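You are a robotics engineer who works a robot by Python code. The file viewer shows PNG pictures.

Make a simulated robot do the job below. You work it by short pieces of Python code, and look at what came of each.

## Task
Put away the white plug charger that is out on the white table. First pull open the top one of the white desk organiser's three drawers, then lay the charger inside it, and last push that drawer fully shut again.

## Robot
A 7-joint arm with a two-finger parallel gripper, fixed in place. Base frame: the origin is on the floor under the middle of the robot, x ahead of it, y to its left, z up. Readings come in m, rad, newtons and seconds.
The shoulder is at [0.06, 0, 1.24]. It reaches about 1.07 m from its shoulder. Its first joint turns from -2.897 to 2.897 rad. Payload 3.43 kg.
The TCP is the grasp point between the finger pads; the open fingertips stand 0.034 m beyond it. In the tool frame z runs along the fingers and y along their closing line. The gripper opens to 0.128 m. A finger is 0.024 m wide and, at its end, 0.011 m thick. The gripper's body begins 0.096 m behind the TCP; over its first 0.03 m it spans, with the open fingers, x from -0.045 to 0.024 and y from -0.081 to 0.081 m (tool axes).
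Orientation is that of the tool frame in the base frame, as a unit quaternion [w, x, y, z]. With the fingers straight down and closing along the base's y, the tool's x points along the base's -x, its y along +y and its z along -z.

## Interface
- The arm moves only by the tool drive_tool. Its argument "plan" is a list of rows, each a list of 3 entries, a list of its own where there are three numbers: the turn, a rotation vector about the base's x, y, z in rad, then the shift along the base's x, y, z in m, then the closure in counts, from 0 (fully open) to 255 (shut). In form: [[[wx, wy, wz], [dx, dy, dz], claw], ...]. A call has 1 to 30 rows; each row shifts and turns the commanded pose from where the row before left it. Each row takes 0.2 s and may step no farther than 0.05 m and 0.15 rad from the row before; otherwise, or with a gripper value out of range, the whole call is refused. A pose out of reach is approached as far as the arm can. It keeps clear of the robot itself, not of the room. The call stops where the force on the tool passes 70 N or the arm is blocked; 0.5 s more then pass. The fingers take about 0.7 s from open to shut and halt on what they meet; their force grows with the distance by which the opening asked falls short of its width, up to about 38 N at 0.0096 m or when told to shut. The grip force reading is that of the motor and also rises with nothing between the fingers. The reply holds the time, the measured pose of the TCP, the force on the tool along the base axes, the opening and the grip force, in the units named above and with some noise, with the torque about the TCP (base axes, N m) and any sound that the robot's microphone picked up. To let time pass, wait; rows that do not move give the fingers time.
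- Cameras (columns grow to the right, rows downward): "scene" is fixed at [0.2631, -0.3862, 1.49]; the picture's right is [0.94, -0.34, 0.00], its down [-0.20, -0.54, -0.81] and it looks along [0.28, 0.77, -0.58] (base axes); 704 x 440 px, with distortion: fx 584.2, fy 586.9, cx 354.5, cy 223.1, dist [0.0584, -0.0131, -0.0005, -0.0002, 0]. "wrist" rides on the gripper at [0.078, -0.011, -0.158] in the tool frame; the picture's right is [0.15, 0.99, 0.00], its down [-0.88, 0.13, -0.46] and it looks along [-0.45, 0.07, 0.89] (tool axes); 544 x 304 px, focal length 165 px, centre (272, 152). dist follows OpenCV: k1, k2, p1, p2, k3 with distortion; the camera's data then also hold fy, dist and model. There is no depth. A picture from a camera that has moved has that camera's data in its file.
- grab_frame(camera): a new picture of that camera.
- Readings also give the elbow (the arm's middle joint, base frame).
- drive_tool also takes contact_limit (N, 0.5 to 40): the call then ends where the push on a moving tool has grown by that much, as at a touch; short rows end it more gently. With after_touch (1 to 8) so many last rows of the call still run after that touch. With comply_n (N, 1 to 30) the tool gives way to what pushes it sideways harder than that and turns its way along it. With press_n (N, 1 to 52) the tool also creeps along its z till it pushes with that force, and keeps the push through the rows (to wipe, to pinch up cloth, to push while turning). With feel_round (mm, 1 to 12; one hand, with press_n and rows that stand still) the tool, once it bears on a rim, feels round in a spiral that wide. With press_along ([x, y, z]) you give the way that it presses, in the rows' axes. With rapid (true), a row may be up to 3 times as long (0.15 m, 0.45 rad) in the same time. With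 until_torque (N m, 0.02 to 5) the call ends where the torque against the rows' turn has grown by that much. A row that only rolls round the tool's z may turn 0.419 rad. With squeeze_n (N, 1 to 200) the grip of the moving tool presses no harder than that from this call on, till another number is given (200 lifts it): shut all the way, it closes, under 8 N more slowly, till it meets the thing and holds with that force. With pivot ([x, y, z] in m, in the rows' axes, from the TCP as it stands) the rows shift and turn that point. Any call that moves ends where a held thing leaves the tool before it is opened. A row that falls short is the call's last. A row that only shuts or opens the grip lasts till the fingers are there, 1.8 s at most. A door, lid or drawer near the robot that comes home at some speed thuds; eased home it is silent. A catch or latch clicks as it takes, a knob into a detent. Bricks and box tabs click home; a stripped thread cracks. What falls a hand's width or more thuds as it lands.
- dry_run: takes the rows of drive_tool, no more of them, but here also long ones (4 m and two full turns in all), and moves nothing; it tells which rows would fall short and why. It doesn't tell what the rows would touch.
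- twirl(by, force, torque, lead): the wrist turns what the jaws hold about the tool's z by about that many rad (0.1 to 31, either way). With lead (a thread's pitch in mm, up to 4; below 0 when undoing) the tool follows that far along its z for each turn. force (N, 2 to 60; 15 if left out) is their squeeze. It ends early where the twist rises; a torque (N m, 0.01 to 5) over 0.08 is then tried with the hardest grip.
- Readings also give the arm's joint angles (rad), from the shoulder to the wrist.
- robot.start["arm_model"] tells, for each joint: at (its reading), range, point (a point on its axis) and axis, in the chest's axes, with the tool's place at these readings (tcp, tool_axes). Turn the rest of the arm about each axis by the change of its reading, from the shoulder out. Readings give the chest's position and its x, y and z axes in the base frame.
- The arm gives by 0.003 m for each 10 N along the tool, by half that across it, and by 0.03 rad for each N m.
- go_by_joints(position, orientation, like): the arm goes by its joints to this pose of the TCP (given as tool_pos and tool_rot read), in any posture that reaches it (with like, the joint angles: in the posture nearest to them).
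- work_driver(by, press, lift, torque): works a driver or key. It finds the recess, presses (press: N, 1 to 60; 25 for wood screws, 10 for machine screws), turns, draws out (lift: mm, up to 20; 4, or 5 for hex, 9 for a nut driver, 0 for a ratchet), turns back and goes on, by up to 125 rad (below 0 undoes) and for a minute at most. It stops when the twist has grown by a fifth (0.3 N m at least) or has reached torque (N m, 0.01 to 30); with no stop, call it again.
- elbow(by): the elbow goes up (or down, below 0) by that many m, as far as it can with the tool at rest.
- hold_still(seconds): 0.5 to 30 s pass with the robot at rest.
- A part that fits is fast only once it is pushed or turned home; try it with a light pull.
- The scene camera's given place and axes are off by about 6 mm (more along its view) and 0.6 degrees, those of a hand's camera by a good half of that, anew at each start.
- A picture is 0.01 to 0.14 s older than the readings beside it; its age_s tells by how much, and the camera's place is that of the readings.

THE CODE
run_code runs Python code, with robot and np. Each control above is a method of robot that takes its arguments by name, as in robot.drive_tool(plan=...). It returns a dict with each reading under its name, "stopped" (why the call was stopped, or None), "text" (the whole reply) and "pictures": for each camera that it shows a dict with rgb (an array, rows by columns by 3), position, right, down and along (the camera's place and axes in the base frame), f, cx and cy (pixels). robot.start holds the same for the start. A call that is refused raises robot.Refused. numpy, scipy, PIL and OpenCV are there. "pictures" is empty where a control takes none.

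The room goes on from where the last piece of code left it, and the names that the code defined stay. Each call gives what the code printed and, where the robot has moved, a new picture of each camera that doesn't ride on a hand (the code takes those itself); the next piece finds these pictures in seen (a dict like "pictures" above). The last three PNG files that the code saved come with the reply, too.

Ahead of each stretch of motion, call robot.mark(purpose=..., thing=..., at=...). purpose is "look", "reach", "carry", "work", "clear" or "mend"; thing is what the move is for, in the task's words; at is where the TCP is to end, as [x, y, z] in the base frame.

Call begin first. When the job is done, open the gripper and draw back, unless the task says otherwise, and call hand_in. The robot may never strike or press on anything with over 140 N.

Request:
begin()

```text
The code runs in /workdir/runs/start0.
time: 0.0
tool_pos: [0.1481, 0.5379, 1.1312]
tool_rot: [0.0, 0.0, 1.0, 0.0]
contact_force: [0.3, 0.0, 0.0]
moment: [0.0, 0.02, 0.02]
grip_width: 0.1281
gripper_force: 0.1
joint angles: [-0.527, 1.836, -1.463, 1.84, -1.286, 1.602, -0.754]
elbow: [0.4015, 0.2462, 1.3576]
chest position: [0.0611, -0.0004, 1.2391]
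chest axes: [[1.0, -0.0002, 0.0001], [0.0002, 1.0, -0.0001], [-0.0001, 0.0001, 1.0]]
at 0 s; pictures: scene
```

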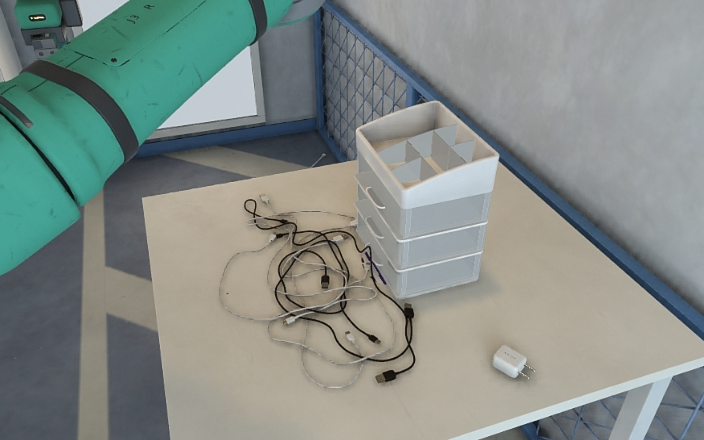

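```python
from PIL import Image
import json
for k,v in robot.start.items():
    if k!='pictures': print(k, v)
for k,v in robot.start['pictures'].items():
    print(k,{a:b for a,b in v.items() if a!='rgb'})
r=robot.grab_frame(camera='scene')
P0=r['pictures']['scene']
Image.fromarray(P0['rgb']).resize((1408,880),Image.LANCZOS).save('s0.png')
Image.fromarray(P0['rgb']).crop((330,80,560,400)).resize((920,1280),Image.LANCZOS).save('s0c.png')
r=robot.grab_frame(camera='wrist')
W0=r['pictures']['wrist']
print({a:b for a,b in W0.items() if a!='rgb'})
Image.fromarray(W0['rgb']).resize((1088,608),Image.LANCZOS).save('w0.png')
```

```text
stopped None
text time: 0.0
tool_pos: [0.1481, 0.5379, 1.1312]
tool_rot: [0.0, 0.0, 1.0, 0.0]
contact_force: [0.3, 0.0, 0.0]
moment: [0.0, 0.02, 0.02]
grip_width: 0.1281
gripper_force: 0.1
joint angles: [-0.527, 1.836, -1.463, 1.84, -1.286, 1.602, -0.754]
elbow: [0.4015, 0.2462, 1.3576]
chest position: [0.0611, -0.0004, 1.2391]
chest axes: [[1.0, -0.0002, 0.0001], [0.0002, 1.0, -0.0001], [-0.0001, 0.0001, 1.0]]
time 0.0
tool_pos [0.1481, 0.5379, 1.1312]
tool_rot [0.0, 0.0, 1.0, 0.0]
contact_force [0.3, 0.0, 0.0]
moment [0.0, 0.02, 0.02]
grip_width 0.1281
gripper_force 0.1
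joint angles [-0.527, 1.836, -1.463, 1.84, -1.286, 1.602, -0.754]
elbow [0.4015, 0.2462, 1.3576]
chest position [0.0611, -0.0004, 1.2391]
chest axes [[1.0, -0.0002, 0.0001], [0.0002, 1.0, -0.0001], [-0.0001, 0.0001, 1.0]]
arm_model {'at': [-0.52761, 1.83521, -1.46171, 1.8401, -1.28718, 1.60239, -0.75451], 'range': [[-2.86234, 2.86234], [-1.46608, 2.16421], [-2.56563, 2.56563], [0.03491, 2.56563], [-2.86234, 2.86234], [-2.00713, 2.00713], [-3.00197, 3.00197]], 'point': [[0.0001, -0.0001, 0.1002], [0.0001, -0.0001, 0.0002], [0.1088, 0.0632, 0.0342], [0.3413, 0.2453, 0.118], [0.2784, 0.3579, 0.1333], [0.0877, 0.5374, 0.1416], [0.0877, 0.5374, 0.0716]], 'axis': [[-0.0001, 0.0001, -1.0], [0.5034, -0.864, -0.0001], [0.834, 0.4859, 0.2614], [-0.1697, -0.2249, 0.9595], [-0.7279, 0.6849, 0.0318], [-0.6852, -0.7283, -0.0002], [0.0, 0.0003, -1.0]], 'slides': [False, False, False, False, False, False, False], 'tcp': [0.0877, 0.5375, -0.1094], 'tool_axes': [[-1.0, 0.0004, 0.0], [0.0004, 1.0, 0.0003], [0.0, 0.0003, -1.0]]}
scene {'position': array([ 0.2631, -0.3862,  1.49  ]), 'right': array([ 0.9399, -0.3415,  0.    ]), 'down': array([-0.1979, -0.5447, -0.815 ]), 'along': array([ 0.2783,  0.766 , -0.5795]), 'f': 584.2, 'cx': 354.5, 'cy': 223.1, 'fy': 586.9, 'dist': array([ 0.0584, -0.0131, -0.0005, -0.0002,  0.    ]), 'model': 'radial', 'age_s': 0.035}
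wrist {'position': array([0.0722, 0.5265, 1.2883]), 'right': array([-1.459e-01,  9.893e-01, -6.000e-04]), 'down': array([0.8811, 0.1302, 0.4547]), 'along': array([ 0.4499,  0.0659, -0.8906]), 'f': 164.6, 'cx': 272.0, 'cy': 152.0, 'age_s': 0.038}
{'position': array([0.0722, 0.5265, 1.2883]), 'right': array([-1.459e-01,  9.893e-01, -6.000e-04]), 'down': array([0.8811, 0.1302, 0.4547]), 'along': array([ 0.4499,  0.0659, -0.8906]), 'f': 164.6, 'cx': 272.0, 'cy': 152.0, 'age_s': 0.038}
at 0 s; pictures: s0.png, s0c.png, w0.png
```

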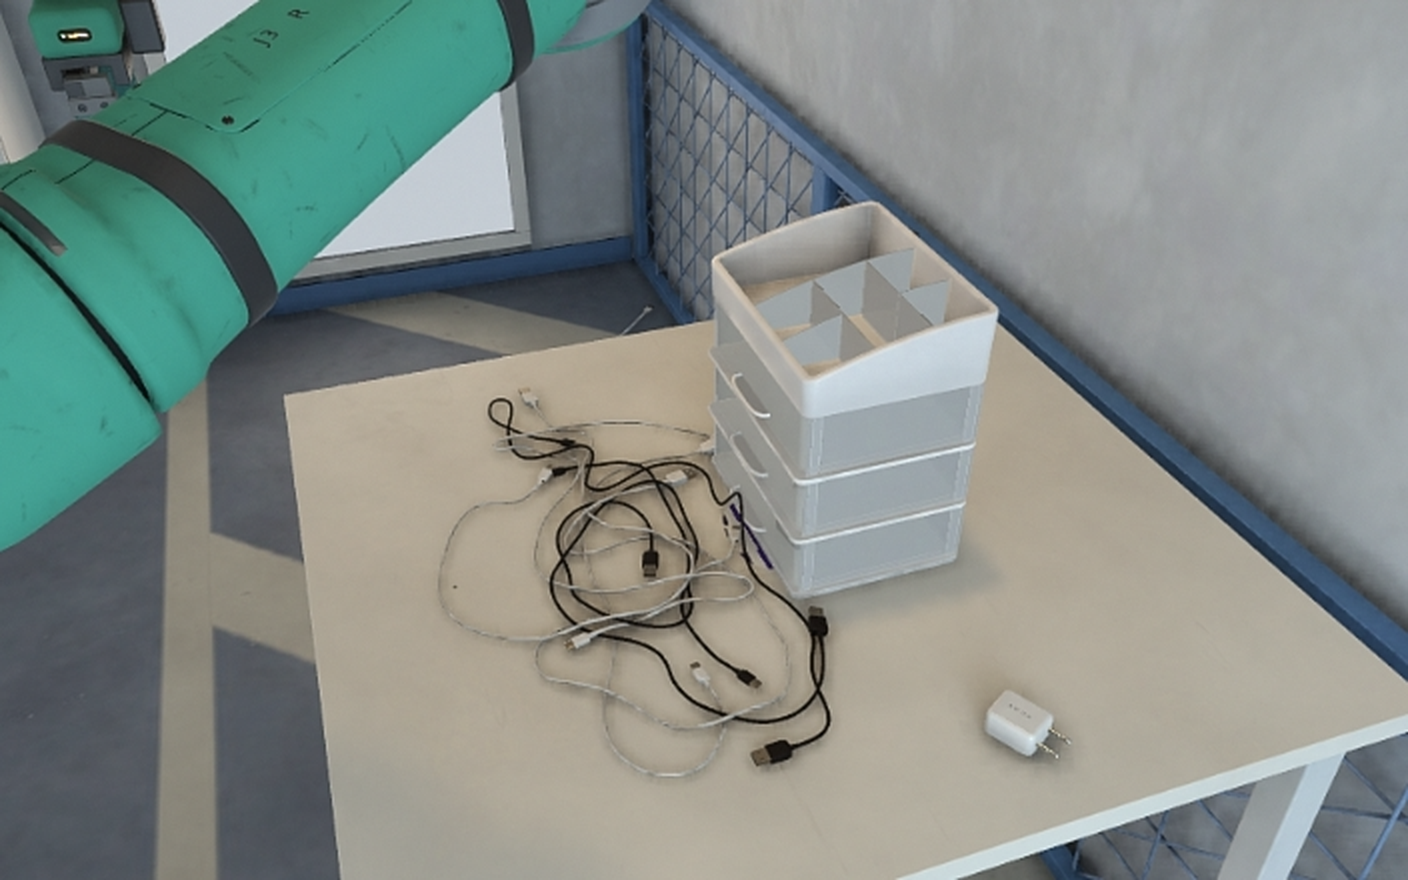

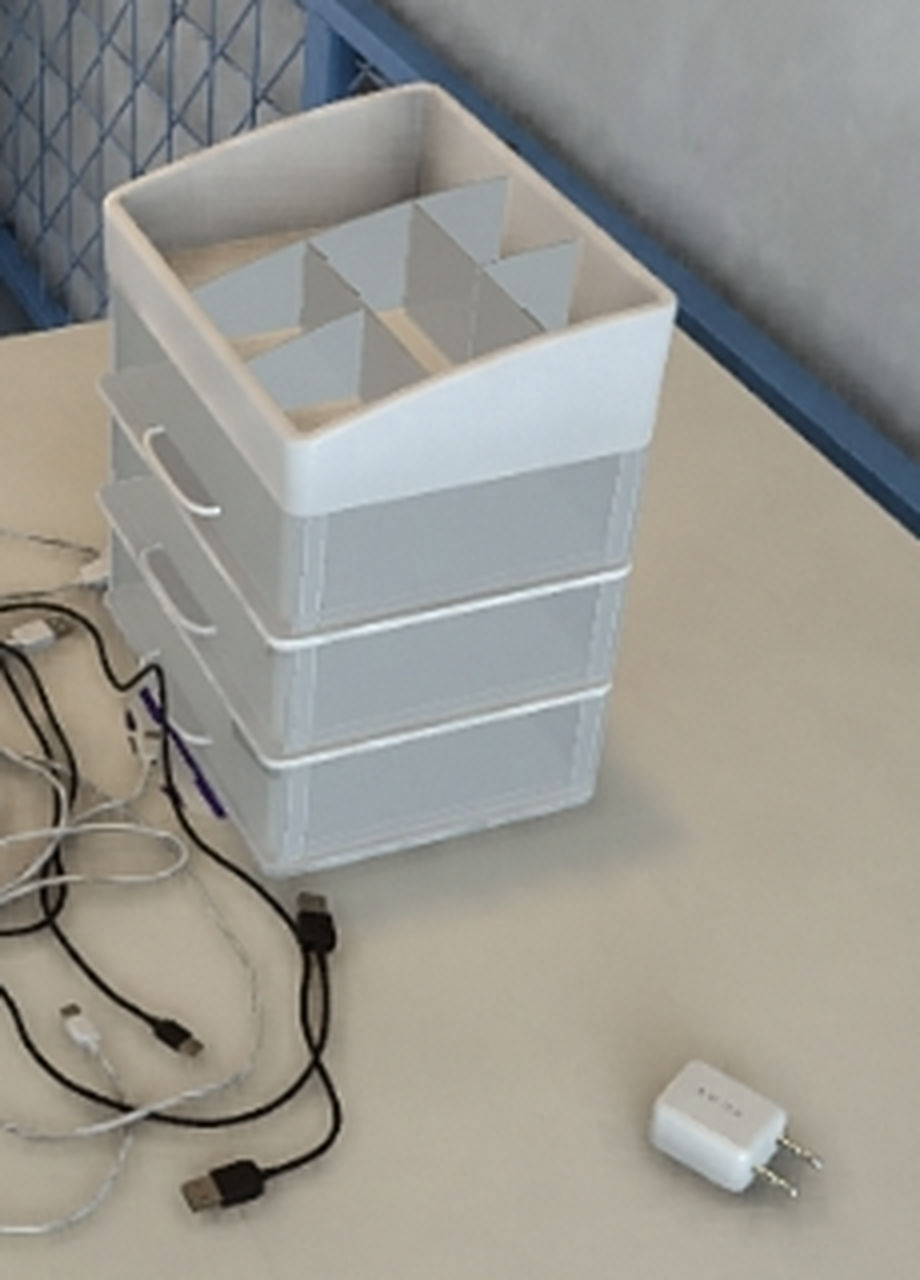

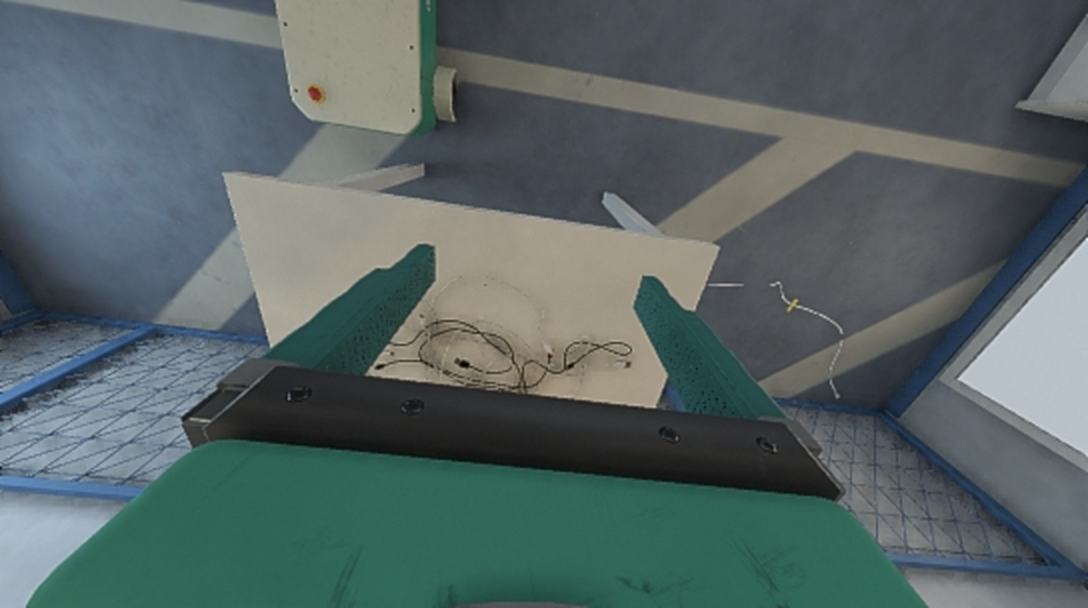

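```python
import cv2
from scipy.spatial.transform import Rotation as Rot
def ray(P,u,v):
    if 'dist' in P:
        K=np.array([[P['f'],0,P['cx']],[0,P['fy'],P['cy']],[0,0,1]])
        x,y=cv2.undistortPoints(np.array([[[u,v]]],float),K,np.array(P['dist']))[0,0]
    else:
        x,y=(u-P['cx'])/P['f'],(v-P['cy'])/P['f']
    d=x*np.array(P['right'])+y*np.array(P['down'])+np.array(P['along'])
    return np.array(P['position']),d/np.linalg.norm(d)
def proj(P,X):
    X=np.atleast_2d(np.array(X,float))-P['position']
    c=np.stack([X@P['right'],X@P['down'],X@P['along']],1)
    x,y=c[:,0]/c[:,2],c[:,1]/c[:,2]
    if 'dist' in P:
        k1,k2,p1,p2,k3=P['dist'];r2=x*x+y*y
        s=1+k1*r2+k2*r2**2+k3*r2**3
        x,y=x*s+2*p1*x*y+p2*(r2+2*x*x),y*s+p1*(r2+2*y*y)+2*p2*x*y
        return np.stack([P['f']*x+P['cx'],P['fy']*y+P['cy']],1)
    return np.stack([P['f']*x+P['cx'],P['f']*y+P['cy']],1)
def onz(P,u,v,z):
    o,d=ray(P,u,v);return o+d*(z-o[2])/d[2]
def tri(obs):
    A=np.zeros((3,3));b=np.zeros(3);R=[]
    for P,u,v in obs:
        o,d=ray(P,u,v);M=np.eye(3)-np.outer(d,d);A+=M;b+=M@o;R.append((o,M))
    X=np.linalg.solve(A,b)
    return X,[round(float(np.linalg.norm(M@(X-o))),4) for o,M in R]
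def crop(P,box,s,name,grid=True):
    im=Image.fromarray(P['rgb'] if isinstance(P,dict) else P).crop(box).resize(((box[2]-box[0])*s,(box[3]-box[1])*s),Image.BICUBIC)
    a=np.array(im)
    if grid:
        for u in range((box[0]+9)//10*10,box[2],10):
            x=int((u-box[0]+.5)*s);cv2.line(a,(x,0),(x,8),(255,0,0),1)
            if u%20==0: cv2.putText(a,str(u),(x-12,22),0,.4,(255,0,0),1)
        for v in range((box[1]+9)//10*10,box[3],10):
            y=int((v-box[1]+.5)*s);cv2.line(a,(0,y),(8,y),(255,0,0),1)
            if v%20==0: cv2.putText(a,str(v),(10,y+4),0,.4,(255,0,0),1)
    Image.fromarray(a).save(name)
np.set_printoptions(precision=4,suppress=True)
print(tri([(P0,142,197.5),(W0,359.7,122.8)]))
print(tri([(P0,325,281),(W0,231.3,181.3)]))
print(tri([(P0,250,199),(W0,315.5,175)]))
def avg(cam,n=8):
    Ps=[robot.grab_frame(camera=cam)['pictures'][cam] for i in range(n)]
    P=dict(Ps[-1]);P['rgb']=np.mean([p['rgb'].astype(float) for p in Ps],0).round().astype(np.uint8)
    for k in ['position','right','down','along']: P[k]=np.mean([p[k] for p in Ps],0)
    return P
P0=avg('scene');W0=avg('wrist')
crop(P0,(345,150,425,310),8,'a.png')
crop(P0,(480,335,550,395),14,'b.png')
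crop(W0,(100,70,380,220),5,'c.png')
```

```text
(array([0.1913, 0.8375, 0.7595]), [0.0017, 0.0017])
(array([0.4969, 0.4244, 0.7556]), [0.0014, 0.0014])
(array([0.4195, 0.7504, 0.7565]), [0.0033, 0.0033])
at 0 s; pictures: a.png, b.png, c.png
```

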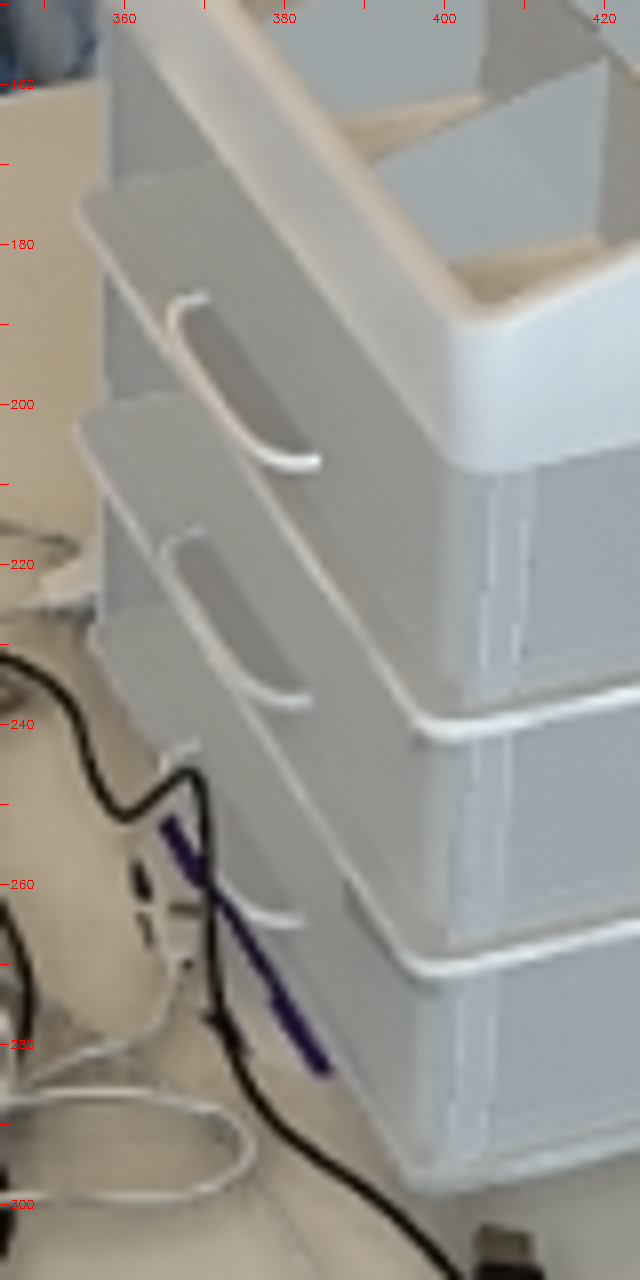

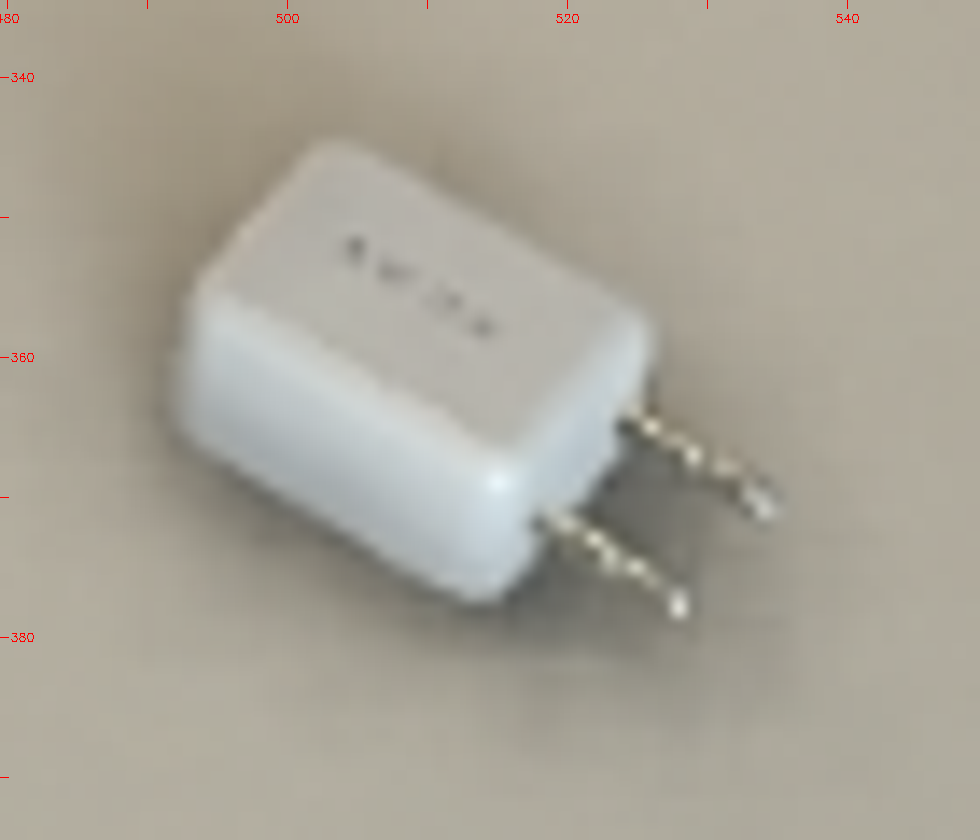

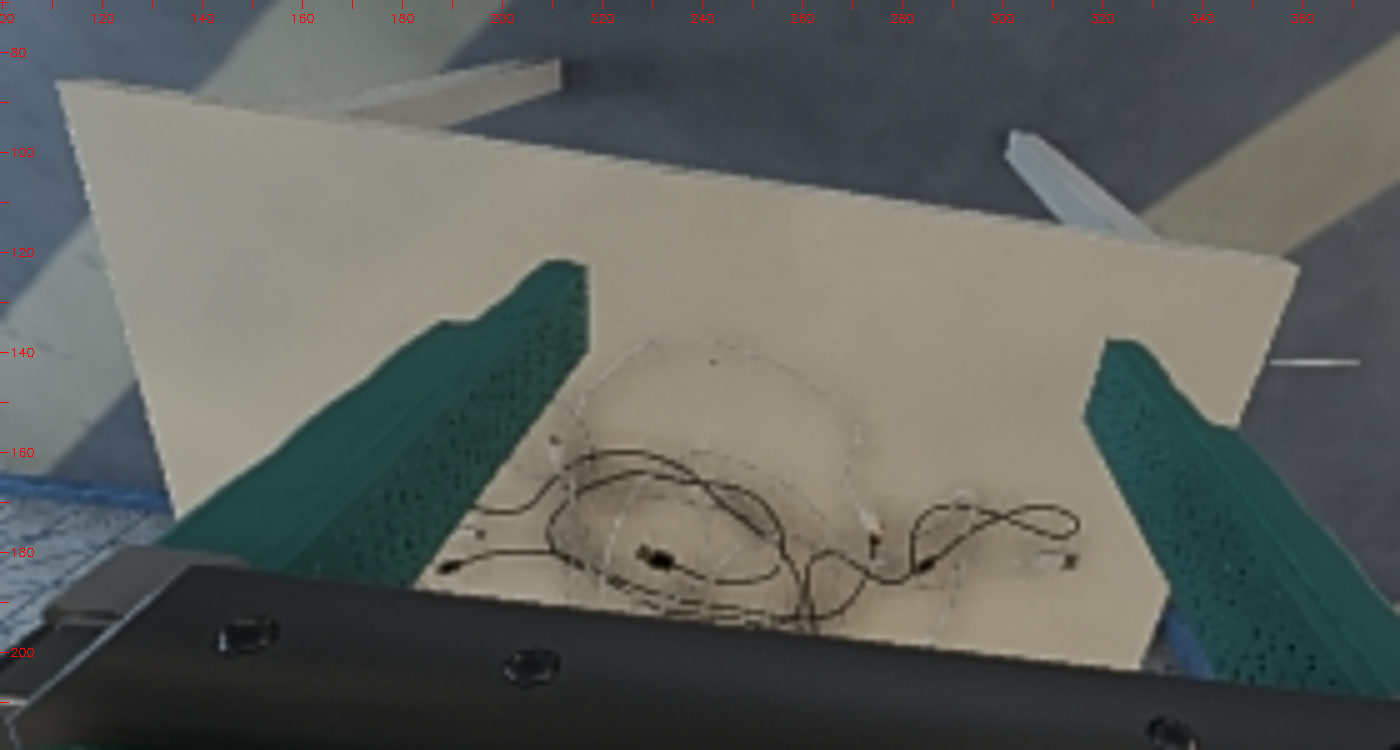

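```python
zt=0.752
for n,(u,v) in dict(fr=(396,299),br=(478.5,280.5),fl=(355.5,231),ch1=(492,365.5),ch2=(514,378),ch3=(523.5,367),tc=(142,197.5),te=(170,439),tc2=(450,439),tc3=(703,358),t4=(356,161),t5=(500,162),t6=(703,344)).items():
    print(n,onz(P0,u,v,zt))
fr=onz(P0,396,299,zt);br=onz(P0,478.5,280.5,zt);fl=onz(P0,355.5,231,zt)
print(np.linalg.norm(br-fr),np.linalg.norm(fl-fr),np.degrees(np.arctan2(*(br-fr)[[1,0]])),np.degrees(np.arctan2(*(fl-fr)[[1,0]])))
for h in np.arange(0,0.32,0.02):
    print(round(h,2),proj(P0,fr+[0,0,h]),proj(P0,br+[0,0,h]),proj(P0,fl+[0,0,h]))
for h in (0.025,0.028,0.03):
    print([onz(P0,u,v,zt+h) for u,v in [(492.8,355),(503,343.5),(526.5,357),(515,368.5)]])
crop(P0,(345,90,510,310),6,'a.png')
```

```text
fr [0.6074 0.3374 0.752 ]
br [0.7759 0.3312 0.752 ]
fl [0.6096 0.5613 0.752 ]
ch1 [0.6915 0.1413 0.752 ]
ch2 [0.7109 0.1077 0.752 ]
ch3 [0.7375 0.1217 0.752 ]
tc [0.192  0.8515 0.752 ]
te [0.19   0.1823 0.752 ]
tc2 [0.5648 0.0447 0.752 ]
tc3 [1.0204 0.0427 0.752 ]
t4 [0.7143 0.8445 0.752 ]
t5 [1.0561 0.7136 0.752 ]
t6 [1.0445 0.0661 0.752 ]
0.16867857945424253 0.22393930908114526 -2.097066341621144 89.42084892521288
0.0 [[395.9924 298.9916]] [[478.4933 280.4912]] [[355.4914 230.9868]]
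0.02 [[396.4365 290.8227]] [[479.7808 272.4313]] [[355.5007 223.3352]]
0.04 [[396.8911 282.4785]] [[481.0981 264.2031]] [[355.5102 215.5387]]
0.06 [[397.3567 273.9527]] [[482.4464 255.8007]] [[355.5198 207.5927]]
0.08 [[397.8336 265.2386]] [[483.8268 247.2179]] [[355.5296 199.4922]]
0.1 [[398.3223 256.3293]] [[485.2407 238.4481]] [[355.5395 191.2323]]
0.12 [[398.8234 247.2173]] [[486.6893 229.4846]] [[355.5497 182.8075]]
0.14 [[399.3372 237.8948]] [[488.174  220.3199]] [[355.56   174.2123]]
0.16 [[399.8645 228.3538]] [[489.6963 210.9465]] [[355.5705 165.4407]]
0.18 [[400.4057 218.5854]] [[491.2578 201.3564]] [[355.5811 156.4867]]
0.2 [[400.9615 208.5804]] [[492.8602 191.5409]] [[355.592  147.3437]]
0.22 [[401.5324 198.3292]] [[494.5051 181.4911]] [[355.6031 138.0049]]
0.24 [[402.1193 187.8213]] [[496.1944 171.1975]] [[355.6144 128.4631]]
0.26 [[402.7227 177.0458]] [[497.9301 160.6499]] [[355.6259 118.7109]]
0.28 [[403.3436 165.991 ]] [[499.7141 149.8377]] [[355.6376 108.7403]]
0.3 [[403.9827 154.6446]] [[501.5488 138.7496]] [[355.6496  98.543 ]]
[array([0.6893, 0.1416, 0.777 ]), array([0.7177, 0.1573, 0.777 ]), array([0.7373, 0.1203, 0.777 ]), array([0.7073, 0.1064, 0.777 ])]
[array([0.6875, 0.1394, 0.78  ]), array([0.7158, 0.1551, 0.78  ]), array([0.7353, 0.1181, 0.78  ]), array([0.7055, 0.1043, 0.78  ])]
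[array([0.6863, 0.1379, 0.782 ]), array([0.7145, 0.1535, 0.782 ]), array([0.734 , 0.1167, 0.782 ]), array([0.7042, 0.1029, 0.782 ])]
at 0 s; pictures: a.png
```

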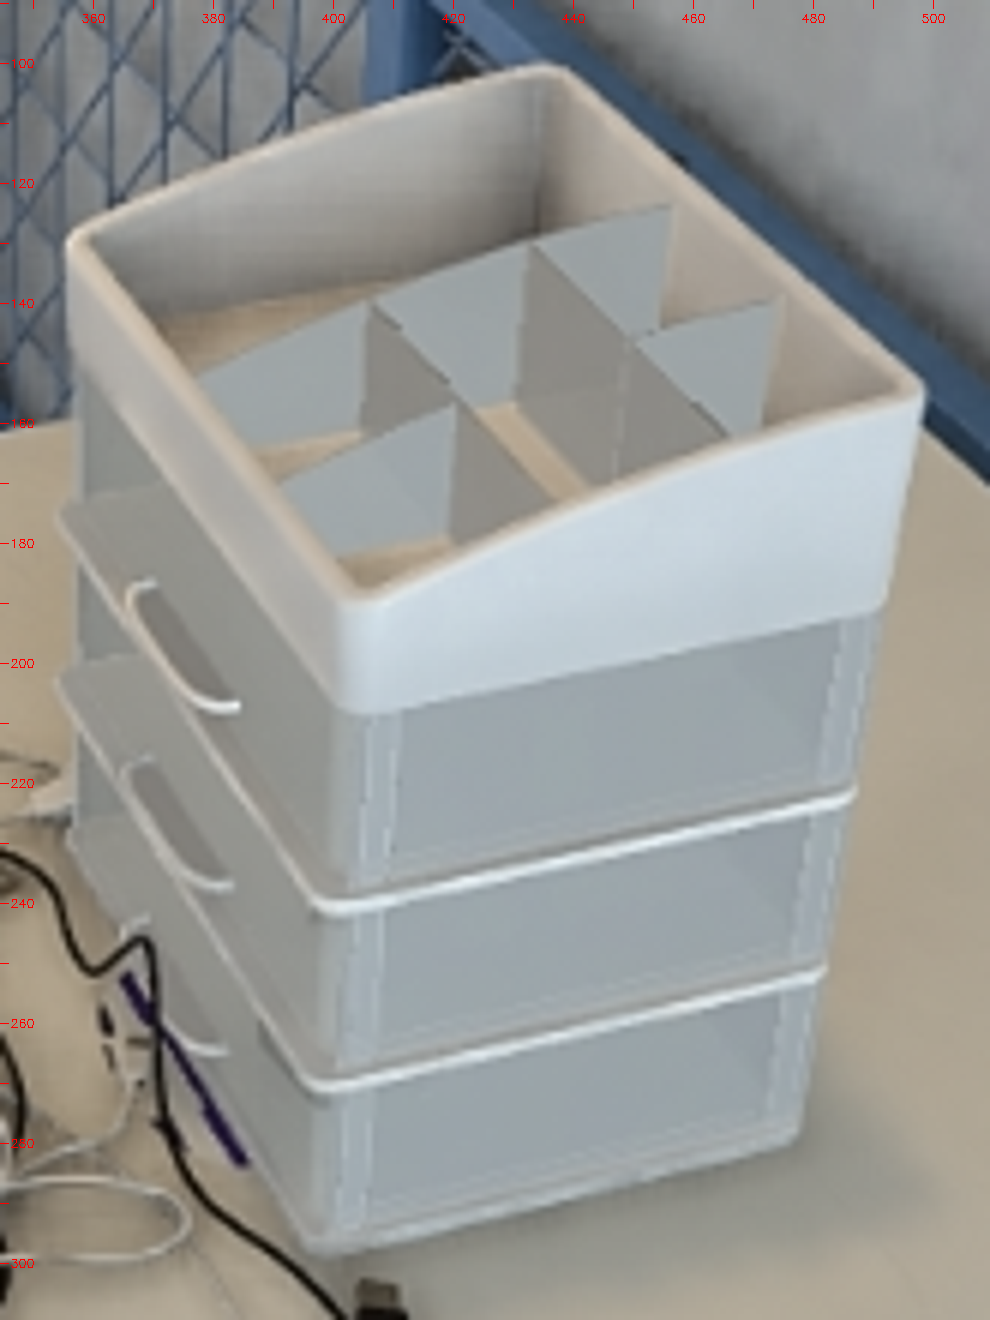

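```python
def onx(P,u,v,x):
    o,d=ray(P,u,v);return o+d*(x-o[0])/d[0]
for x in (0.609,0.612,0.615):
    print(x,onx(P0,370.5,186.7,x),onx(P0,384.3,207.2,x), onx(P0,369.8,216,x),onx(P0,383,237,x))
for z in (0.915,0.92,0.925):
    print(z,[onz(P0,u,v,z)[:2] for u,v in [(370.5,186.7),(367,187.5),(365.8,190),(367,194),(370,199),(373,203),(377,206.5),(380,207.4),(384.3,207.2)]])
# shelf edges
for z,pts in [(0.887,[(354.3,176),(397,239.5),(402,241),(486,222)]),(0.82,[(354.3,203.5),(396,269),(401,270.8),(481.5,251.3)])]:
    q=[onz(P0,u,v,z) for u,v in pts];print(q,np.degrees(np.arctan2(*(q[0]-q[1])[[1,0]])),np.degrees(np.arctan2(*(q[3]-q[2])[[1,0]])))
crop(P0,(355,178,395,245),18,'a.png')
import inspect
print([m for m in dir(robot) if not m.startswith('_')])
```

```text
0.609 [0.609  0.4782 0.9115] [0.609  0.4101 0.9085] [0.609  0.479  0.8446] [0.609  0.4112 0.8416]
0.612 [0.612  0.4857 0.9065] [0.612  0.417  0.9035] [0.612  0.4865 0.839 ] [0.612  0.4181 0.836 ]
0.615 [0.615  0.4932 0.9015] [0.615  0.4239 0.8984] [0.615  0.494  0.8334] [0.615  0.425  0.8304]
0.915 [array([0.6069, 0.473 ]), array([0.5998, 0.4726]), array([0.5946, 0.4653]), array([0.5918, 0.4518]), array([0.591 , 0.4344]), array([0.5913, 0.4205]), array([0.5939, 0.4077]), array([0.5978, 0.4032]), array([0.6051, 0.4012])]
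0.92 [array([0.6039, 0.4655]), array([0.5969, 0.4651]), array([0.5918, 0.4579]), array([0.589 , 0.4445]), array([0.5881, 0.4273]), array([0.5884, 0.4135]), array([0.591 , 0.4008]), array([0.5949, 0.3963]), array([0.6022, 0.3944])]
0.925 [array([0.6009, 0.4581]), array([0.594 , 0.4577]), array([0.5889, 0.4505]), array([0.5861, 0.4372]), array([0.5853, 0.4202]), array([0.5856, 0.4064]), array([0.5881, 0.3939]), array([0.592 , 0.3895]), array([0.5992, 0.3875])]
[array([0.6077, 0.5636, 0.887 ]), array([0.6046, 0.3406, 0.887 ]), array([0.611 , 0.3338, 0.887 ]), array([0.7739, 0.334 , 0.887 ])] 89.20154783009868 0.06624499327988281
[array([0.6083, 0.5653, 0.82  ]), array([0.6064, 0.3421, 0.82  ]), array([0.6128, 0.3345, 0.82  ]), array([0.775, 0.335, 0.82 ])] 89.49865581307189 0.16676363493820914
['Refused', 'start']
at 0 s; pictures: a.png
```

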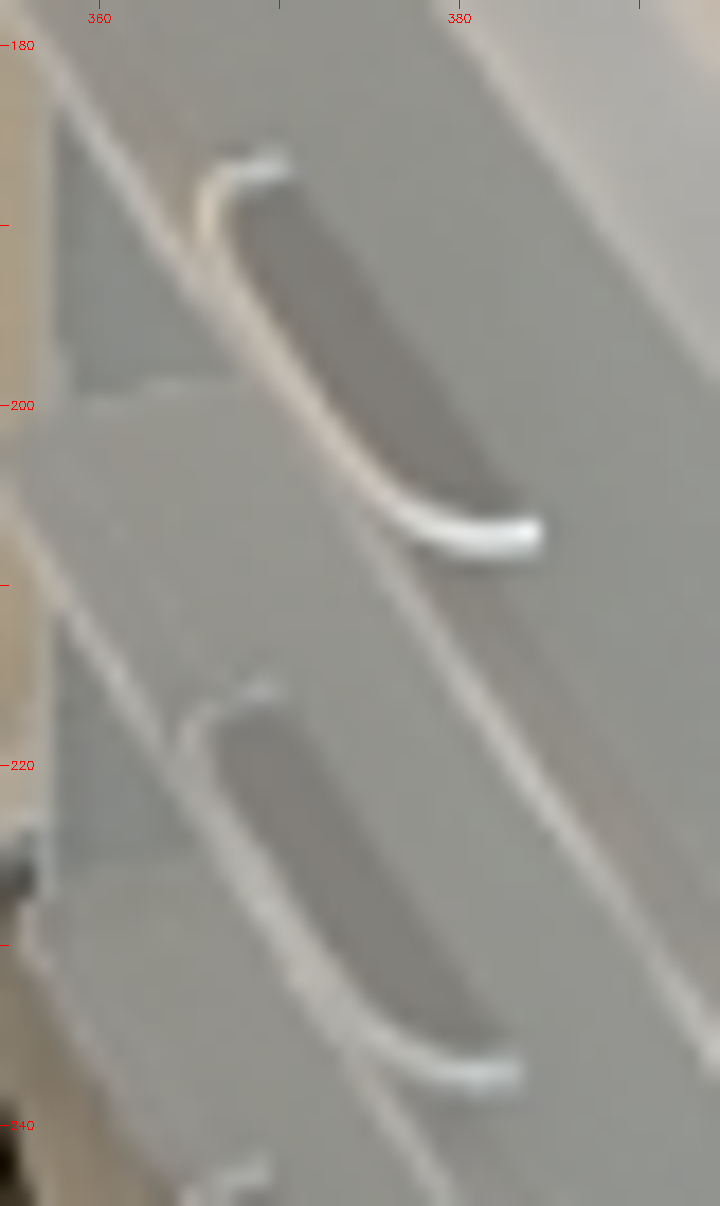

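```python
def Rq(q): return Rot.from_quat([q[1],q[2],q[3],q[0]])
def Raxes(y,z):
    z=np.array(z,float);z/=np.linalg.norm(z);y=np.array(y,float);y-=z*(y@z);y/=np.linalg.norm(y)
    return Rot.from_matrix(np.stack([np.cross(y,z),y,z],1))
def row(p0,R0,p1,R1,c): return [list(map(float,(R1*R0.inv()).as_rotvec())),list(map(float,np.array(p1)-p0)),int(c)]
p0=np.array(robot.start['tool_pos']);R0=Rq(robot.start['tool_rot'])
RA=Raxes([0,0,1],[1,0,0]);RB=Raxes([0,0,-1],[1,0,0])
RC=Raxes([.89,.46,0],[0,0,-1]);RD=Raxes([0,1,0],[0,0,-1])
for R in (RA,RB):
    seq=[(p0,R0),([.49,.45,.906],R),([.573,.45,.906],R),([.47,.45,.906],R),([.43,.45,.906],R),([.5,.2,.98],RC),([.71,.13,.79],RC),([.7,.13,1.05],RC),([.55,.45,1.05],RD),([.55,.45,.93],RD)]
    rows=[row(np.array(a[0]),a[1],b[0],b[1],0) for a,b in zip(seq,seq[1:])]
    for n in (1,4,len(rows)):
        r=robot.dry_run(plan=rows[:n]);print(n,r['text'])
print(r.keys())
```

```text
1 would fall short: row 1 (row 1: joint 3, 6 at its end (1 is at the shoulder); short by 0.008 m and 0.052 rad; another posture of the arm reaches the last pose)
4 would fall short: row 1, 3, 4 (row 1: joint 3, 6 at its end (1 is at the shoulder); short by 0.008 m and 0.052 rad; another posture of the arm reaches the last pose)
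9 would fall short: row 1, 3, 4 (row 1: joint 3, 6 at its end (1 is at the shoulder); short by 0.008 m and 0.052 rad; another posture of the arm reaches the last pose)
1 would fall short: row 1 (row 1: joint 3, 6 at its end (1 is at the shoulder); short by 0.007 m and 0.035 rad; another posture of the arm reaches the last pose)
4 would fall short: row 1, 3, 4 (row 1: joint 3, 6 at its end (1 is at the shoulder); short by 0.007 m and 0.035 rad; another posture of the arm reaches the last pose)
9 would fall short: row 1, 3, 4, 5 (row 1: joint 3, 6 at its end (1 is at the shoulder); short by 0.007 m and 0.035 rad; another posture of the arm reaches the last pose)
dict_keys(['stopped', 'text', 'would fall short', 'pictures'])
at 0 s; pictures: scene
```

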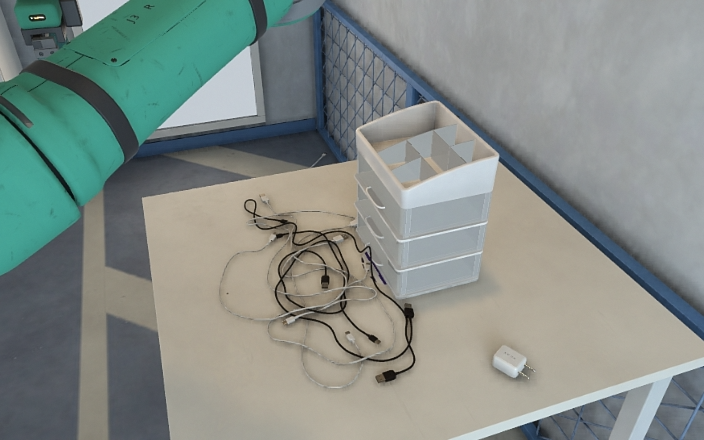

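```python
AM=robot.start['arm_model'];CH=np.array(robot.start['chest position'])
q0=np.array(AM['at']);LIM=np.array(AM['range']);PT=np.array(AM['point']);AX=np.array(AM['axis']);AX/=np.linalg.norm(AX,axis=1)[:,None]
def fk(q):
    R=np.eye(3);t=np.zeros(3);pts=[];axs=[]
    for i in range(7):
        pts.append(R@PT[i]+t+CH);axs.append(R@AX[i])
        Ri=Rot.from_rotvec(AX[i]*(q[i]-q0[i])).as_matrix()
        t=t+R@(PT[i]-Ri@PT[i]);R=R@Ri
    return R@np.array(AM['tcp'])+t+CH,R@np.array(AM['tool_axes']).T,np.array(pts),np.array(axs)
from scipy.optimize import least_squares
def ik(p,R,qi,w=1e-3):
    def f(q):
        a,b,_,_=fk(q)
        return np.r_[a-p,0.3*Rot.from_matrix(b@R.as_matrix().T).as_rotvec(),w*(q-qi)]
    s=least_squares(f,np.clip(qi,LIM[:,0]+1e-3,LIM[:,1]-1e-3),bounds=(LIM[:,0],LIM[:,1]))
    return s.x,np.linalg.norm(s.fun[:6])
rng=np.random.default_rng(0)
for p in ([.573,.45,.906],[.45,.45,.906]):
    S=[]
    for i in range(40):
        q,e=ik(np.array(p),RA,q0+rng.normal(size=7)*0.8)
        if e<1e-3:S.append(np.r_[q,fk(q)[2][3]])
    S=np.array(S);print(p);print(S[np.argsort(S[:,0])].round(2))
```

```text
[0.573, 0.45, 0.906]
[[-1.99  0.92  1.76  1.65 -2.86 -0.26 -2.74 -0.04  0.33  0.97]
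 [-1.99  0.92  1.76  1.65 -2.86 -0.26 -2.74 -0.04  0.33  0.97]
 [-1.97  0.99  1.82  1.65 -0.11  0.26  0.73 -0.04  0.35  0.99]
 [-1.02  0.24 -0.03  1.65  1.75  1.08 -0.35  0.13  0.12  0.83]
 [-0.65  0.26 -0.49  1.65  1.83  1.18 -0.33  0.17  0.1   0.83]
 [-0.58  1.63 -2.57  1.65 -2.6   1.9   1.09  0.41  0.26  1.23]
 [-0.58  1.63 -2.57  1.65 -2.6   1.9   1.09  0.41  0.26  1.23]
 [-0.58  1.63 -2.57  1.65 -2.6   1.9   1.09  0.41  0.26  1.23]
 [-0.58  1.63 -2.57  1.65 -2.6   1.9   1.09  0.41  0.26  1.23]
 [-0.58  1.63 -2.57  1.65 -2.6   1.9   1.09  0.41  0.26  1.23]
 [-0.58  1.63 -2.57  1.65 -2.6   1.9   1.09  0.41  0.26  1.23]
 [-0.58  1.62 -2.56  1.65 -2.61  1.9   1.08  0.41  0.26  1.23]
 [-0.56  1.61 -2.54  1.65 -2.64  1.91  1.06  0.42  0.25  1.22]
 [-0.48  1.55 -2.44  1.65 -2.76  1.96  0.96  0.43  0.22  1.2 ]
 [-0.46  1.53 -2.4   1.65 -2.81  1.97  0.92  0.44  0.21  1.19]
 [-0.43  1.51 -2.37  1.65 -2.85  1.98  0.88  0.44  0.21  1.18]
 [-0.43  1.5  -2.36  1.65 -2.86  1.99  0.87  0.44  0.2   1.18]
 [-0.43  1.5  -2.36  1.65 -2.86  1.99  0.87  0.44  0.2   1.18]
 [-0.43  1.5  -2.36  1.65 -2.86  1.99  0.87  0.44  0.2   1.18]
 [-0.43  1.5  -2.36  1.65 -2.86  1.99  0.87  0.44  0.2   1.18]
 [-0.43  1.5  -2.36  1.65 -2.86  1.99  0.87  0.44  0.2   1.18]
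 [-0.43  1.5  -2.36  1.65 -2.86  1.99  0.87  0.44  0.2   1.18]
 [-0.43  1.5  -2.36  1.65 -2.86  1.99  0.87  0.44  0.2   1.18]
 [-0.43  1.5  -2.36  1.65 -2.86  1.99  0.87  0.44  0.2   1.18]
 [-0.43  1.5  -2.36  1.65 -2.86  1.99  0.87  0.44  0.2   1.18]
 [-0.37  1.44 -2.28  1.65  0.16 -2.01 -2.37  0.45  0.18  1.16]
 [-0.08  0.76 -1.61  1.65  2.33  1.73 -0.03  0.36  0.06  0.92]
 [ 1.14 -0.85 -1.45  1.65 -2.55 -0.3  -3.   -0.04  0.31  0.95]
 [ 1.14 -0.85 -1.45  1.65 -2.55 -0.3  -3.   -0.04  0.31  0.95]
 [ 1.14 -0.86 -1.44  1.65 -2.59 -0.29 -2.97 -0.04  0.31  0.95]
 [ 1.15 -0.88 -1.42  1.65 -2.68 -0.28 -2.89 -0.04  0.32  0.96]
 [ 1.15 -0.9  -1.4   1.65  0.38  0.27  0.31 -0.04  0.32  0.96]
 [ 1.16 -0.92 -1.38  1.65 -2.86 -0.26 -2.74 -0.04  0.33  0.97]
 [ 1.16 -0.92 -1.38  1.65 -2.86 -0.26 -2.74 -0.04  0.33  0.97]
 [ 1.2  -1.05 -1.26  1.65 -0.41  0.27  0.98 -0.04  0.36  1.01]]
[0.45, 0.45, 0.906]
[[-1.23  0.13 -0.05  1.79  1.68  1.3  -0.36  0.09  0.09  0.81]
 [-1.13  0.13 -0.16  1.79  1.69  1.31 -0.36  0.1   0.09  0.81]
 [-1.08  0.13 -0.21  1.79  1.69  1.32 -0.36  0.1   0.09  0.81]
 [-0.98  0.13 -0.32  1.79  1.7   1.33 -0.36  0.1   0.09  0.81]
 [-0.62  0.16 -0.74  1.79  1.75  1.4  -0.34  0.13  0.08  0.82]
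 [-0.44  0.2  -0.97  1.79  1.79  1.46 -0.33  0.15  0.08  0.82]
 [-0.28  0.27 -1.18  1.79  1.84  1.54 -0.31  0.18  0.07  0.82]
 [-0.16  0.43 -1.45  1.79  1.98  1.71 -0.25  0.24  0.07  0.85]
 [-0.15  0.62 -1.64  1.79  2.15  1.9  -0.15  0.3   0.08  0.88]
 [ 0.81 -0.88 -1.31  1.79 -2.54 -0.43 -3.   -0.14  0.26  0.96]]
at 0 s; pictures: none, as the robot has not moved
```

```python
from scipy.optimize import minimize
def best(p,R,qi):
    q,e=ik(np.array(p),R,qi)
    def c(x):
        a,b,_,_=fk(x[:7]);return np.r_[a-p,Rot.from_matrix(b@R.as_matrix().T).as_rotvec()]
    s=minimize(lambda x:-x[7],np.r_[q,0],constraints=[dict(type='eq',fun=c),dict(type='ineq',fun=lambda x:np.r_[x[:7]-LIM[:,0]-x[7],LIM[:,1]-x[:7]-x[7]])],method='SLSQP',bounds=[(a-.5,a+.5) for a in q]+[(-1,0.3)])
    return s.x
qs=np.array([-0.5,1.6,-2.3,1.8,-2.6,1.8,1.0])
for yaw in (10,15,20,25,30):
    a=np.radians(yaw);z=np.array([np.cos(a),np.sin(a),0]);R=Raxes([0,0,1],z)
    for xt in (.605,.50,.46):
        p=np.array([xt,.45,.906])-.034*z
        x=best(p,R,qs);print(yaw,xt,x.round(2),fk(x[:7])[2][3].round(2),fk(x[:7])[2][5].round(2))
    seq=[(p0,R0)]+[(np.array([xt,.45,.906])-.034*z,R) for xt in (.54,.605,.5,.46)]+[([.42,.38,.95],R),([.6,.15,.95],RC),([.71,.13,.79],RC),([.7,.13,1.05],RC),([.55,.45,1.05],RD),([.55,.45,.93],RD)]
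    rows=[row(np.array(a[0]),a[1],b[0],b[1],0) for a,b in zip(seq,seq[1:])]
    print(robot.dry_run(plan=rows)['text'])
```

```text
10 0.605 [-0.47  1.62 -2.55  1.77 -2.85  1.88  1.05  0.01] [0.44 0.22 1.23] [0.32 0.4  0.91]
10 0.5 [-0.68  1.65 -2.61  1.9  -2.61  2.05  1.23 -0.04] [0.39 0.29 1.24] [0.22 0.4  0.91]
10 0.46 [-0.79  1.66 -2.64  1.93 -2.48  2.08  1.33 -0.07] [0.36 0.32 1.24] [0.18 0.4  0.91]
would fall short: row 3, 4, 5, 6 (row 3: joint 3, 6 at its end (1 is at the shoulder); short by 0.035 m and 0.0 rad; another posture of the arm reaches the last pose)
15 0.605 [-0.47  1.65 -2.61  1.81 -2.91  1.84  1.09 -0.05] [0.44 0.22 1.24] [0.33 0.38 0.91]
15 0.5 [-0.63  1.64 -2.61  1.95 -2.75  2.05  1.19 -0.04] [0.4  0.27 1.23] [0.22 0.38 0.91]
15 0.46 [-0.74  1.65 -2.65  1.98 -2.61  2.09  1.3  -0.08] [0.37 0.31 1.24] [0.18 0.38 0.91]
would fall short: row 2, 3, 4, 5, 6 (row 2: joint 3, 5, 6 at its end (1 is at the shoulder); short by 0.066 m and 0.017 rad; another posture of the arm reaches the last pose)
20 0.605 [-0.47  1.69 -2.68  1.85 -2.98  1.8   1.14 -0.11] [0.44 0.21 1.25] [0.34 0.35 0.91]
20 0.5 [-0.56  1.63 -2.61  1.99 -2.9   2.04  1.13 -0.04] [0.42 0.25 1.23] [0.23 0.35 0.91]
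20 0.46 [-0.69  1.65 -2.65  2.03 -2.75  2.1   1.26 -0.09] [0.39 0.29 1.24] [0.19 0.35 0.91]
would fall short: row 1, 2, 3, 4, 5, 6 (row 1: joint 3, 5 at its end (1 is at the shoulder); short by 0.058 m and 0.244 rad; another posture of the arm reaches the last pose)
25 0.605 [-0.48  1.71 -2.75  1.88 -3.04  1.77  1.2  -0.18] [0.44 0.21 1.26] [0.35 0.33 0.91]
25 0.5 [-0.57  1.66 -2.67  2.03 -2.97  2.01  1.17 -0.11] [0.42 0.25 1.24] [0.24 0.33 0.91]
25 0.46 [-0.62  1.63 -2.65  2.07 -2.92  2.09  1.18 -0.09] [0.41 0.27 1.23] [0.2  0.33 0.91]
would fall short: row 1, 2, 3, 4, 5, 6, 7, 8, 9, 10 (row 1: joint 3, 5 at its end (1 is at the shoulder); short by 0.092 m and 0.384 rad; another posture of the arm reaches the last pose)
30 0.605 [-0.49  1.74 -2.82  1.91 -3.12  1.74  1.26 -0.26] [0.44 0.22 1.27] [0.36 0.31 0.91]
30 0.5 [-0.57  1.68 -2.75  2.06 -3.04  1.97  1.22 -0.18] [0.42 0.25 1.25] [0.25 0.31 0.91]
30 0.46 [-0.62  1.65 -2.71  2.11 -3.01  2.06  1.2  -0.15] [0.41 0.26 1.24] [0.21 0.31 0.91]
would fall short: row 1, 2, 3, 4, 5, 6, 7, 8, 9, 10 (row 1: joint 3, 5 at its end (1 is at the shoulder); short by 0.125 m and 0.506 rad; another posture of the arm reaches the last pose)
at 0 s; pictures: scene
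```

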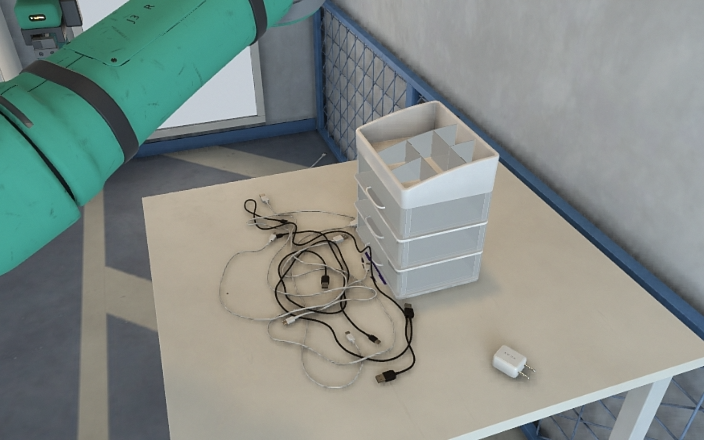

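```python
def RT(yaw,tilt,s=1):
    a=np.radians(yaw);t=np.radians(tilt)
    z=np.array([np.cos(a)*np.cos(t),np.sin(a)*np.cos(t),-np.sin(t)]);return Raxes([0,0,s],z),z
for tilt in (5,8,12,16):
  for yaw in (0,-8):
    R,z=RT(yaw,tilt)
    for xt in (.605,.46):
        p=np.array([xt,.45,.906])-.034*z
        x=best(p,R,qs);print(tilt,yaw,xt,x.round(2),fk(x[:7])[2][3].round(2),fk(x[:7])[2][5].round(2))
    seq=[(p0,R0)]+[(np.array([xt,.45,.906])-.034*z,R) for xt in (.54,.605,.5,.46)]+[([.42,.38,.95],R),([.6,.15,.95],RC),([.71,.13,.79],RC),([.7,.13,1.05],RC),([.55,.45,1.05],RD),([.55,.45,.93],RD)]
    rows=[row(np.array(a[0]),a[1],b[0],b[1],0) for a,b in zip(seq,seq[1:])]
    print('   ',robot.dry_run(plan=rows)['text'])
```

```text
5 0 0.605 [-0.49  1.62 -2.45  1.7  -2.66  1.89  0.99  0.12] [0.43 0.23 1.23] [0.32 0.45 0.93]
5 0 0.46 [-0.81  1.69 -2.57  1.86 -2.26  2.01  1.32 -0.  ] [0.35 0.33 1.26] [0.18 0.45 0.93]
    would fall short: row 5 (row 5: joint 3, 6 at its end (1 is at the shoulder); short by 0.073 m and 0.017 rad; another posture of the arm reaches the last pose)
5 -8 0.605 [-0.57  1.62 -2.46  1.58 -2.48  1.9   1.02  0.11] [0.41 0.26 1.23] [0.32 0.49 0.93]
5 -8 0.46 [-0.85  1.68 -2.56  1.74 -2.11  2.    1.31  0.  ] [0.33 0.34 1.26] [0.18 0.49 0.93]
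    would fall short: row 5 (row 5: joint 3, 6 at its end (1 is at the shoulder); short by 0.054 m and 0.017 rad; another posture of the arm reaches the last pose)
8 0 0.605 [-0.47  1.63 -2.41  1.72 -2.64  1.86  0.97  0.15] [0.44 0.22 1.24] [0.32 0.45 0.95]
8 0 0.46 [-0.78  1.71 -2.54  1.88 -2.26  1.98  1.3   0.03] [0.35 0.32 1.27] [0.18 0.45 0.95]
    would fall short: row 5 (row 5: joint 3, 6 at its end (1 is at the shoulder); short by 0.011 m and 0.017 rad; another posture of the arm reaches the last pose)
8 -8 0.605 [-0.55  1.63 -2.43  1.6  -2.46  1.87  1.    0.14] [0.42 0.25 1.24] [0.33 0.49 0.95]
8 -8 0.46 [-0.83  1.7  -2.53  1.77 -2.11  1.97  1.3   0.03] [0.34 0.34 1.26] [0.18 0.49 0.95]
    every row is in reach
12 0 0.605 [-0.43  1.65 -2.37  1.75 -2.62  1.81  0.94  0.2 ] [0.44 0.21 1.24] [0.33 0.45 0.97]
12 0 0.46 [-0.74  1.73 -2.5   1.91 -2.26  1.94  1.27  0.07] [0.36 0.31 1.28] [0.18 0.45 0.97]
    every row is in reach
12 -8 0.605 [-0.52  1.65 -2.39  1.63 -2.44  1.83  0.98  0.18] [0.43 0.24 1.25] [0.33 0.49 0.97]
12 -8 0.46 [-0.79  1.73 -2.49  1.8  -2.1   1.93  1.28  0.07] [0.35 0.33 1.28] [0.18 0.49 0.97]
    every row is in reach
16 0 0.605 [-0.4   1.66 -2.33  1.77 -2.59  1.77  0.91  0.24] [0.45 0.2  1.25] [0.33 0.45 0.98]
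16 0 0.46 [-0.7   1.75 -2.45  1.94 -2.25  1.9   1.24  0.11] [0.38 0.3  1.29] [0.19 0.45 0.98]
    every row is in reach
16 -8 0.605 [-0.49  1.67 -2.35  1.66 -2.42  1.79  0.95  0.22] [0.43 0.23 1.25] [0.33 0.49 0.98]
16 -8 0.46 [-0.75  1.75 -2.45  1.83 -2.1   1.89  1.26  0.11] [0.36 0.31 1.29] [0.19 0.49 0.98]
    every row is in reach
at 0 s; pictures: scene
```

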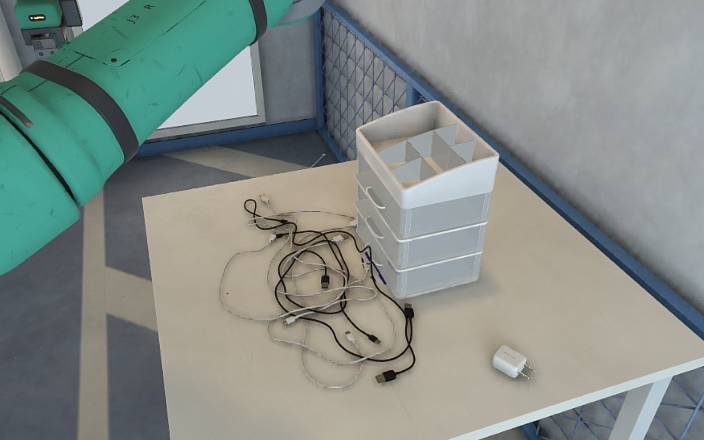

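```python
from scipy.spatial.transform import Slerp
from scipy.interpolate import PchipInterpolator, CubicSpline
def claw(w): return int(round(255*(1-w/0.128)))
cur=dict(p=p0.copy(),R=R0,c=0)
def ease(t,a=0.25):
    t=np.clip(t,0,1);v=1/(1-a)
    return np.where(t<a,v*t*t/(2*a),np.where(t>1-a,1-v*(1-t)**2/(2*a),v*(t-a/2)))
def mkrows(ps,Rs,cs):
    rows=[];p,R=cur['p'],cur['R']
    for a,b,c in zip(ps,Rs,cs):
        rows.append(row(p,R,a,b,round(c)));p,R=np.array(a),b
    return rows
def stats(rows): return len(rows),max(np.linalg.norm(r[0]) for r in rows),max(np.linalg.norm(r[1]) for r in rows)
def go(rows,**k):
    r=robot.drive_tool(plan=rows,**k);print(r['text'])
    if r['stopped']:
        cur['p']=np.array(r['tool_pos']);cur['R']=Rq(r['tool_rot'])
    else:
        for w,d,c in rows:
            cur['p']=cur['p']+d;cur['R']=Rot.from_rotvec(w)*cur['R']
    cur['c']=rows[-1][2];cur['r']=r
    print('cmd',cur['p'],'err',np.array(r['tool_pos'])-cur['p'],(Rq(r['tool_rot'])*cur['R'].inv()).as_rotvec())
    return r
def line(p,R,c,n,a=0.25,rfrac=1.0):
    t=np.arange(1,n+1)/n;s=ease(t,a);sr=ease(t/rfrac,a)
    sl=Slerp([0,1],Rot.concatenate([cur['R'],R]))
    return mkrows([cur['p']+(np.array(p)-cur['p'])*x for x in s],[sl(min(1,x)) for x in sr],[cur['c']+(c-cur['c'])*x for x in sr])
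RH,zH=RT(0,12)
pre=np.array([.555,.45,.917])-.034*zH
rows=line(pre,RH,claw(.026),20,0.22,0.9)
print(stats(rows),robot.dry_run(plan=rows)['text'])
assert 'every row' in robot.dry_run(plan=rows)['text']
robot.mark(purpose='reach',thing='top drawer handle of the white desk organiser',at=list(map(float,pre)))
r=go(rows)
W1=avg('wrist');P1=avg('scene')
crop(W1,(0,0,544,304),2,'a.png');crop(W1,(200,70,360,190),8,'b.png');crop(P1,(280,130,440,270),7,'c.png')
```

```text
(20, np.float64(0.14088326466910606), np.float64(0.027959209090273933)) every row is in reach
time: 4.4
tool_pos: [0.5225, 0.4513, 0.9227]
tool_rot: [0.446, 0.55, 0.55, 0.443]
contact_force: [-0.3, 0.2, -0.2]
moment: [-0.01, -0.01, -0.02]
grip_width: 0.0267
gripper_force: 0.1
joint angles: [-0.52, 1.7, -2.409, 1.831, -2.494, 1.869, 1.042]
elbow: [0.423, 0.2395, 1.2659]
joints allow a turn about the tool's z of: [2.094, -4.189]
chest position: [0.0611, -0.0004, 1.2391]
chest axes: [[1.0, -0.0002, 0.0001], [0.0002, 1.0, -0.0001], [-0.0001, 0.0001, 1.0]]
cmd [0.5217 0.45   0.9241] err [ 0.0008  0.0013 -0.0014] [-0.0033  0.0019 -0.0027]
at 4 s; pictures: scene, a.png, b.png, c.png
```

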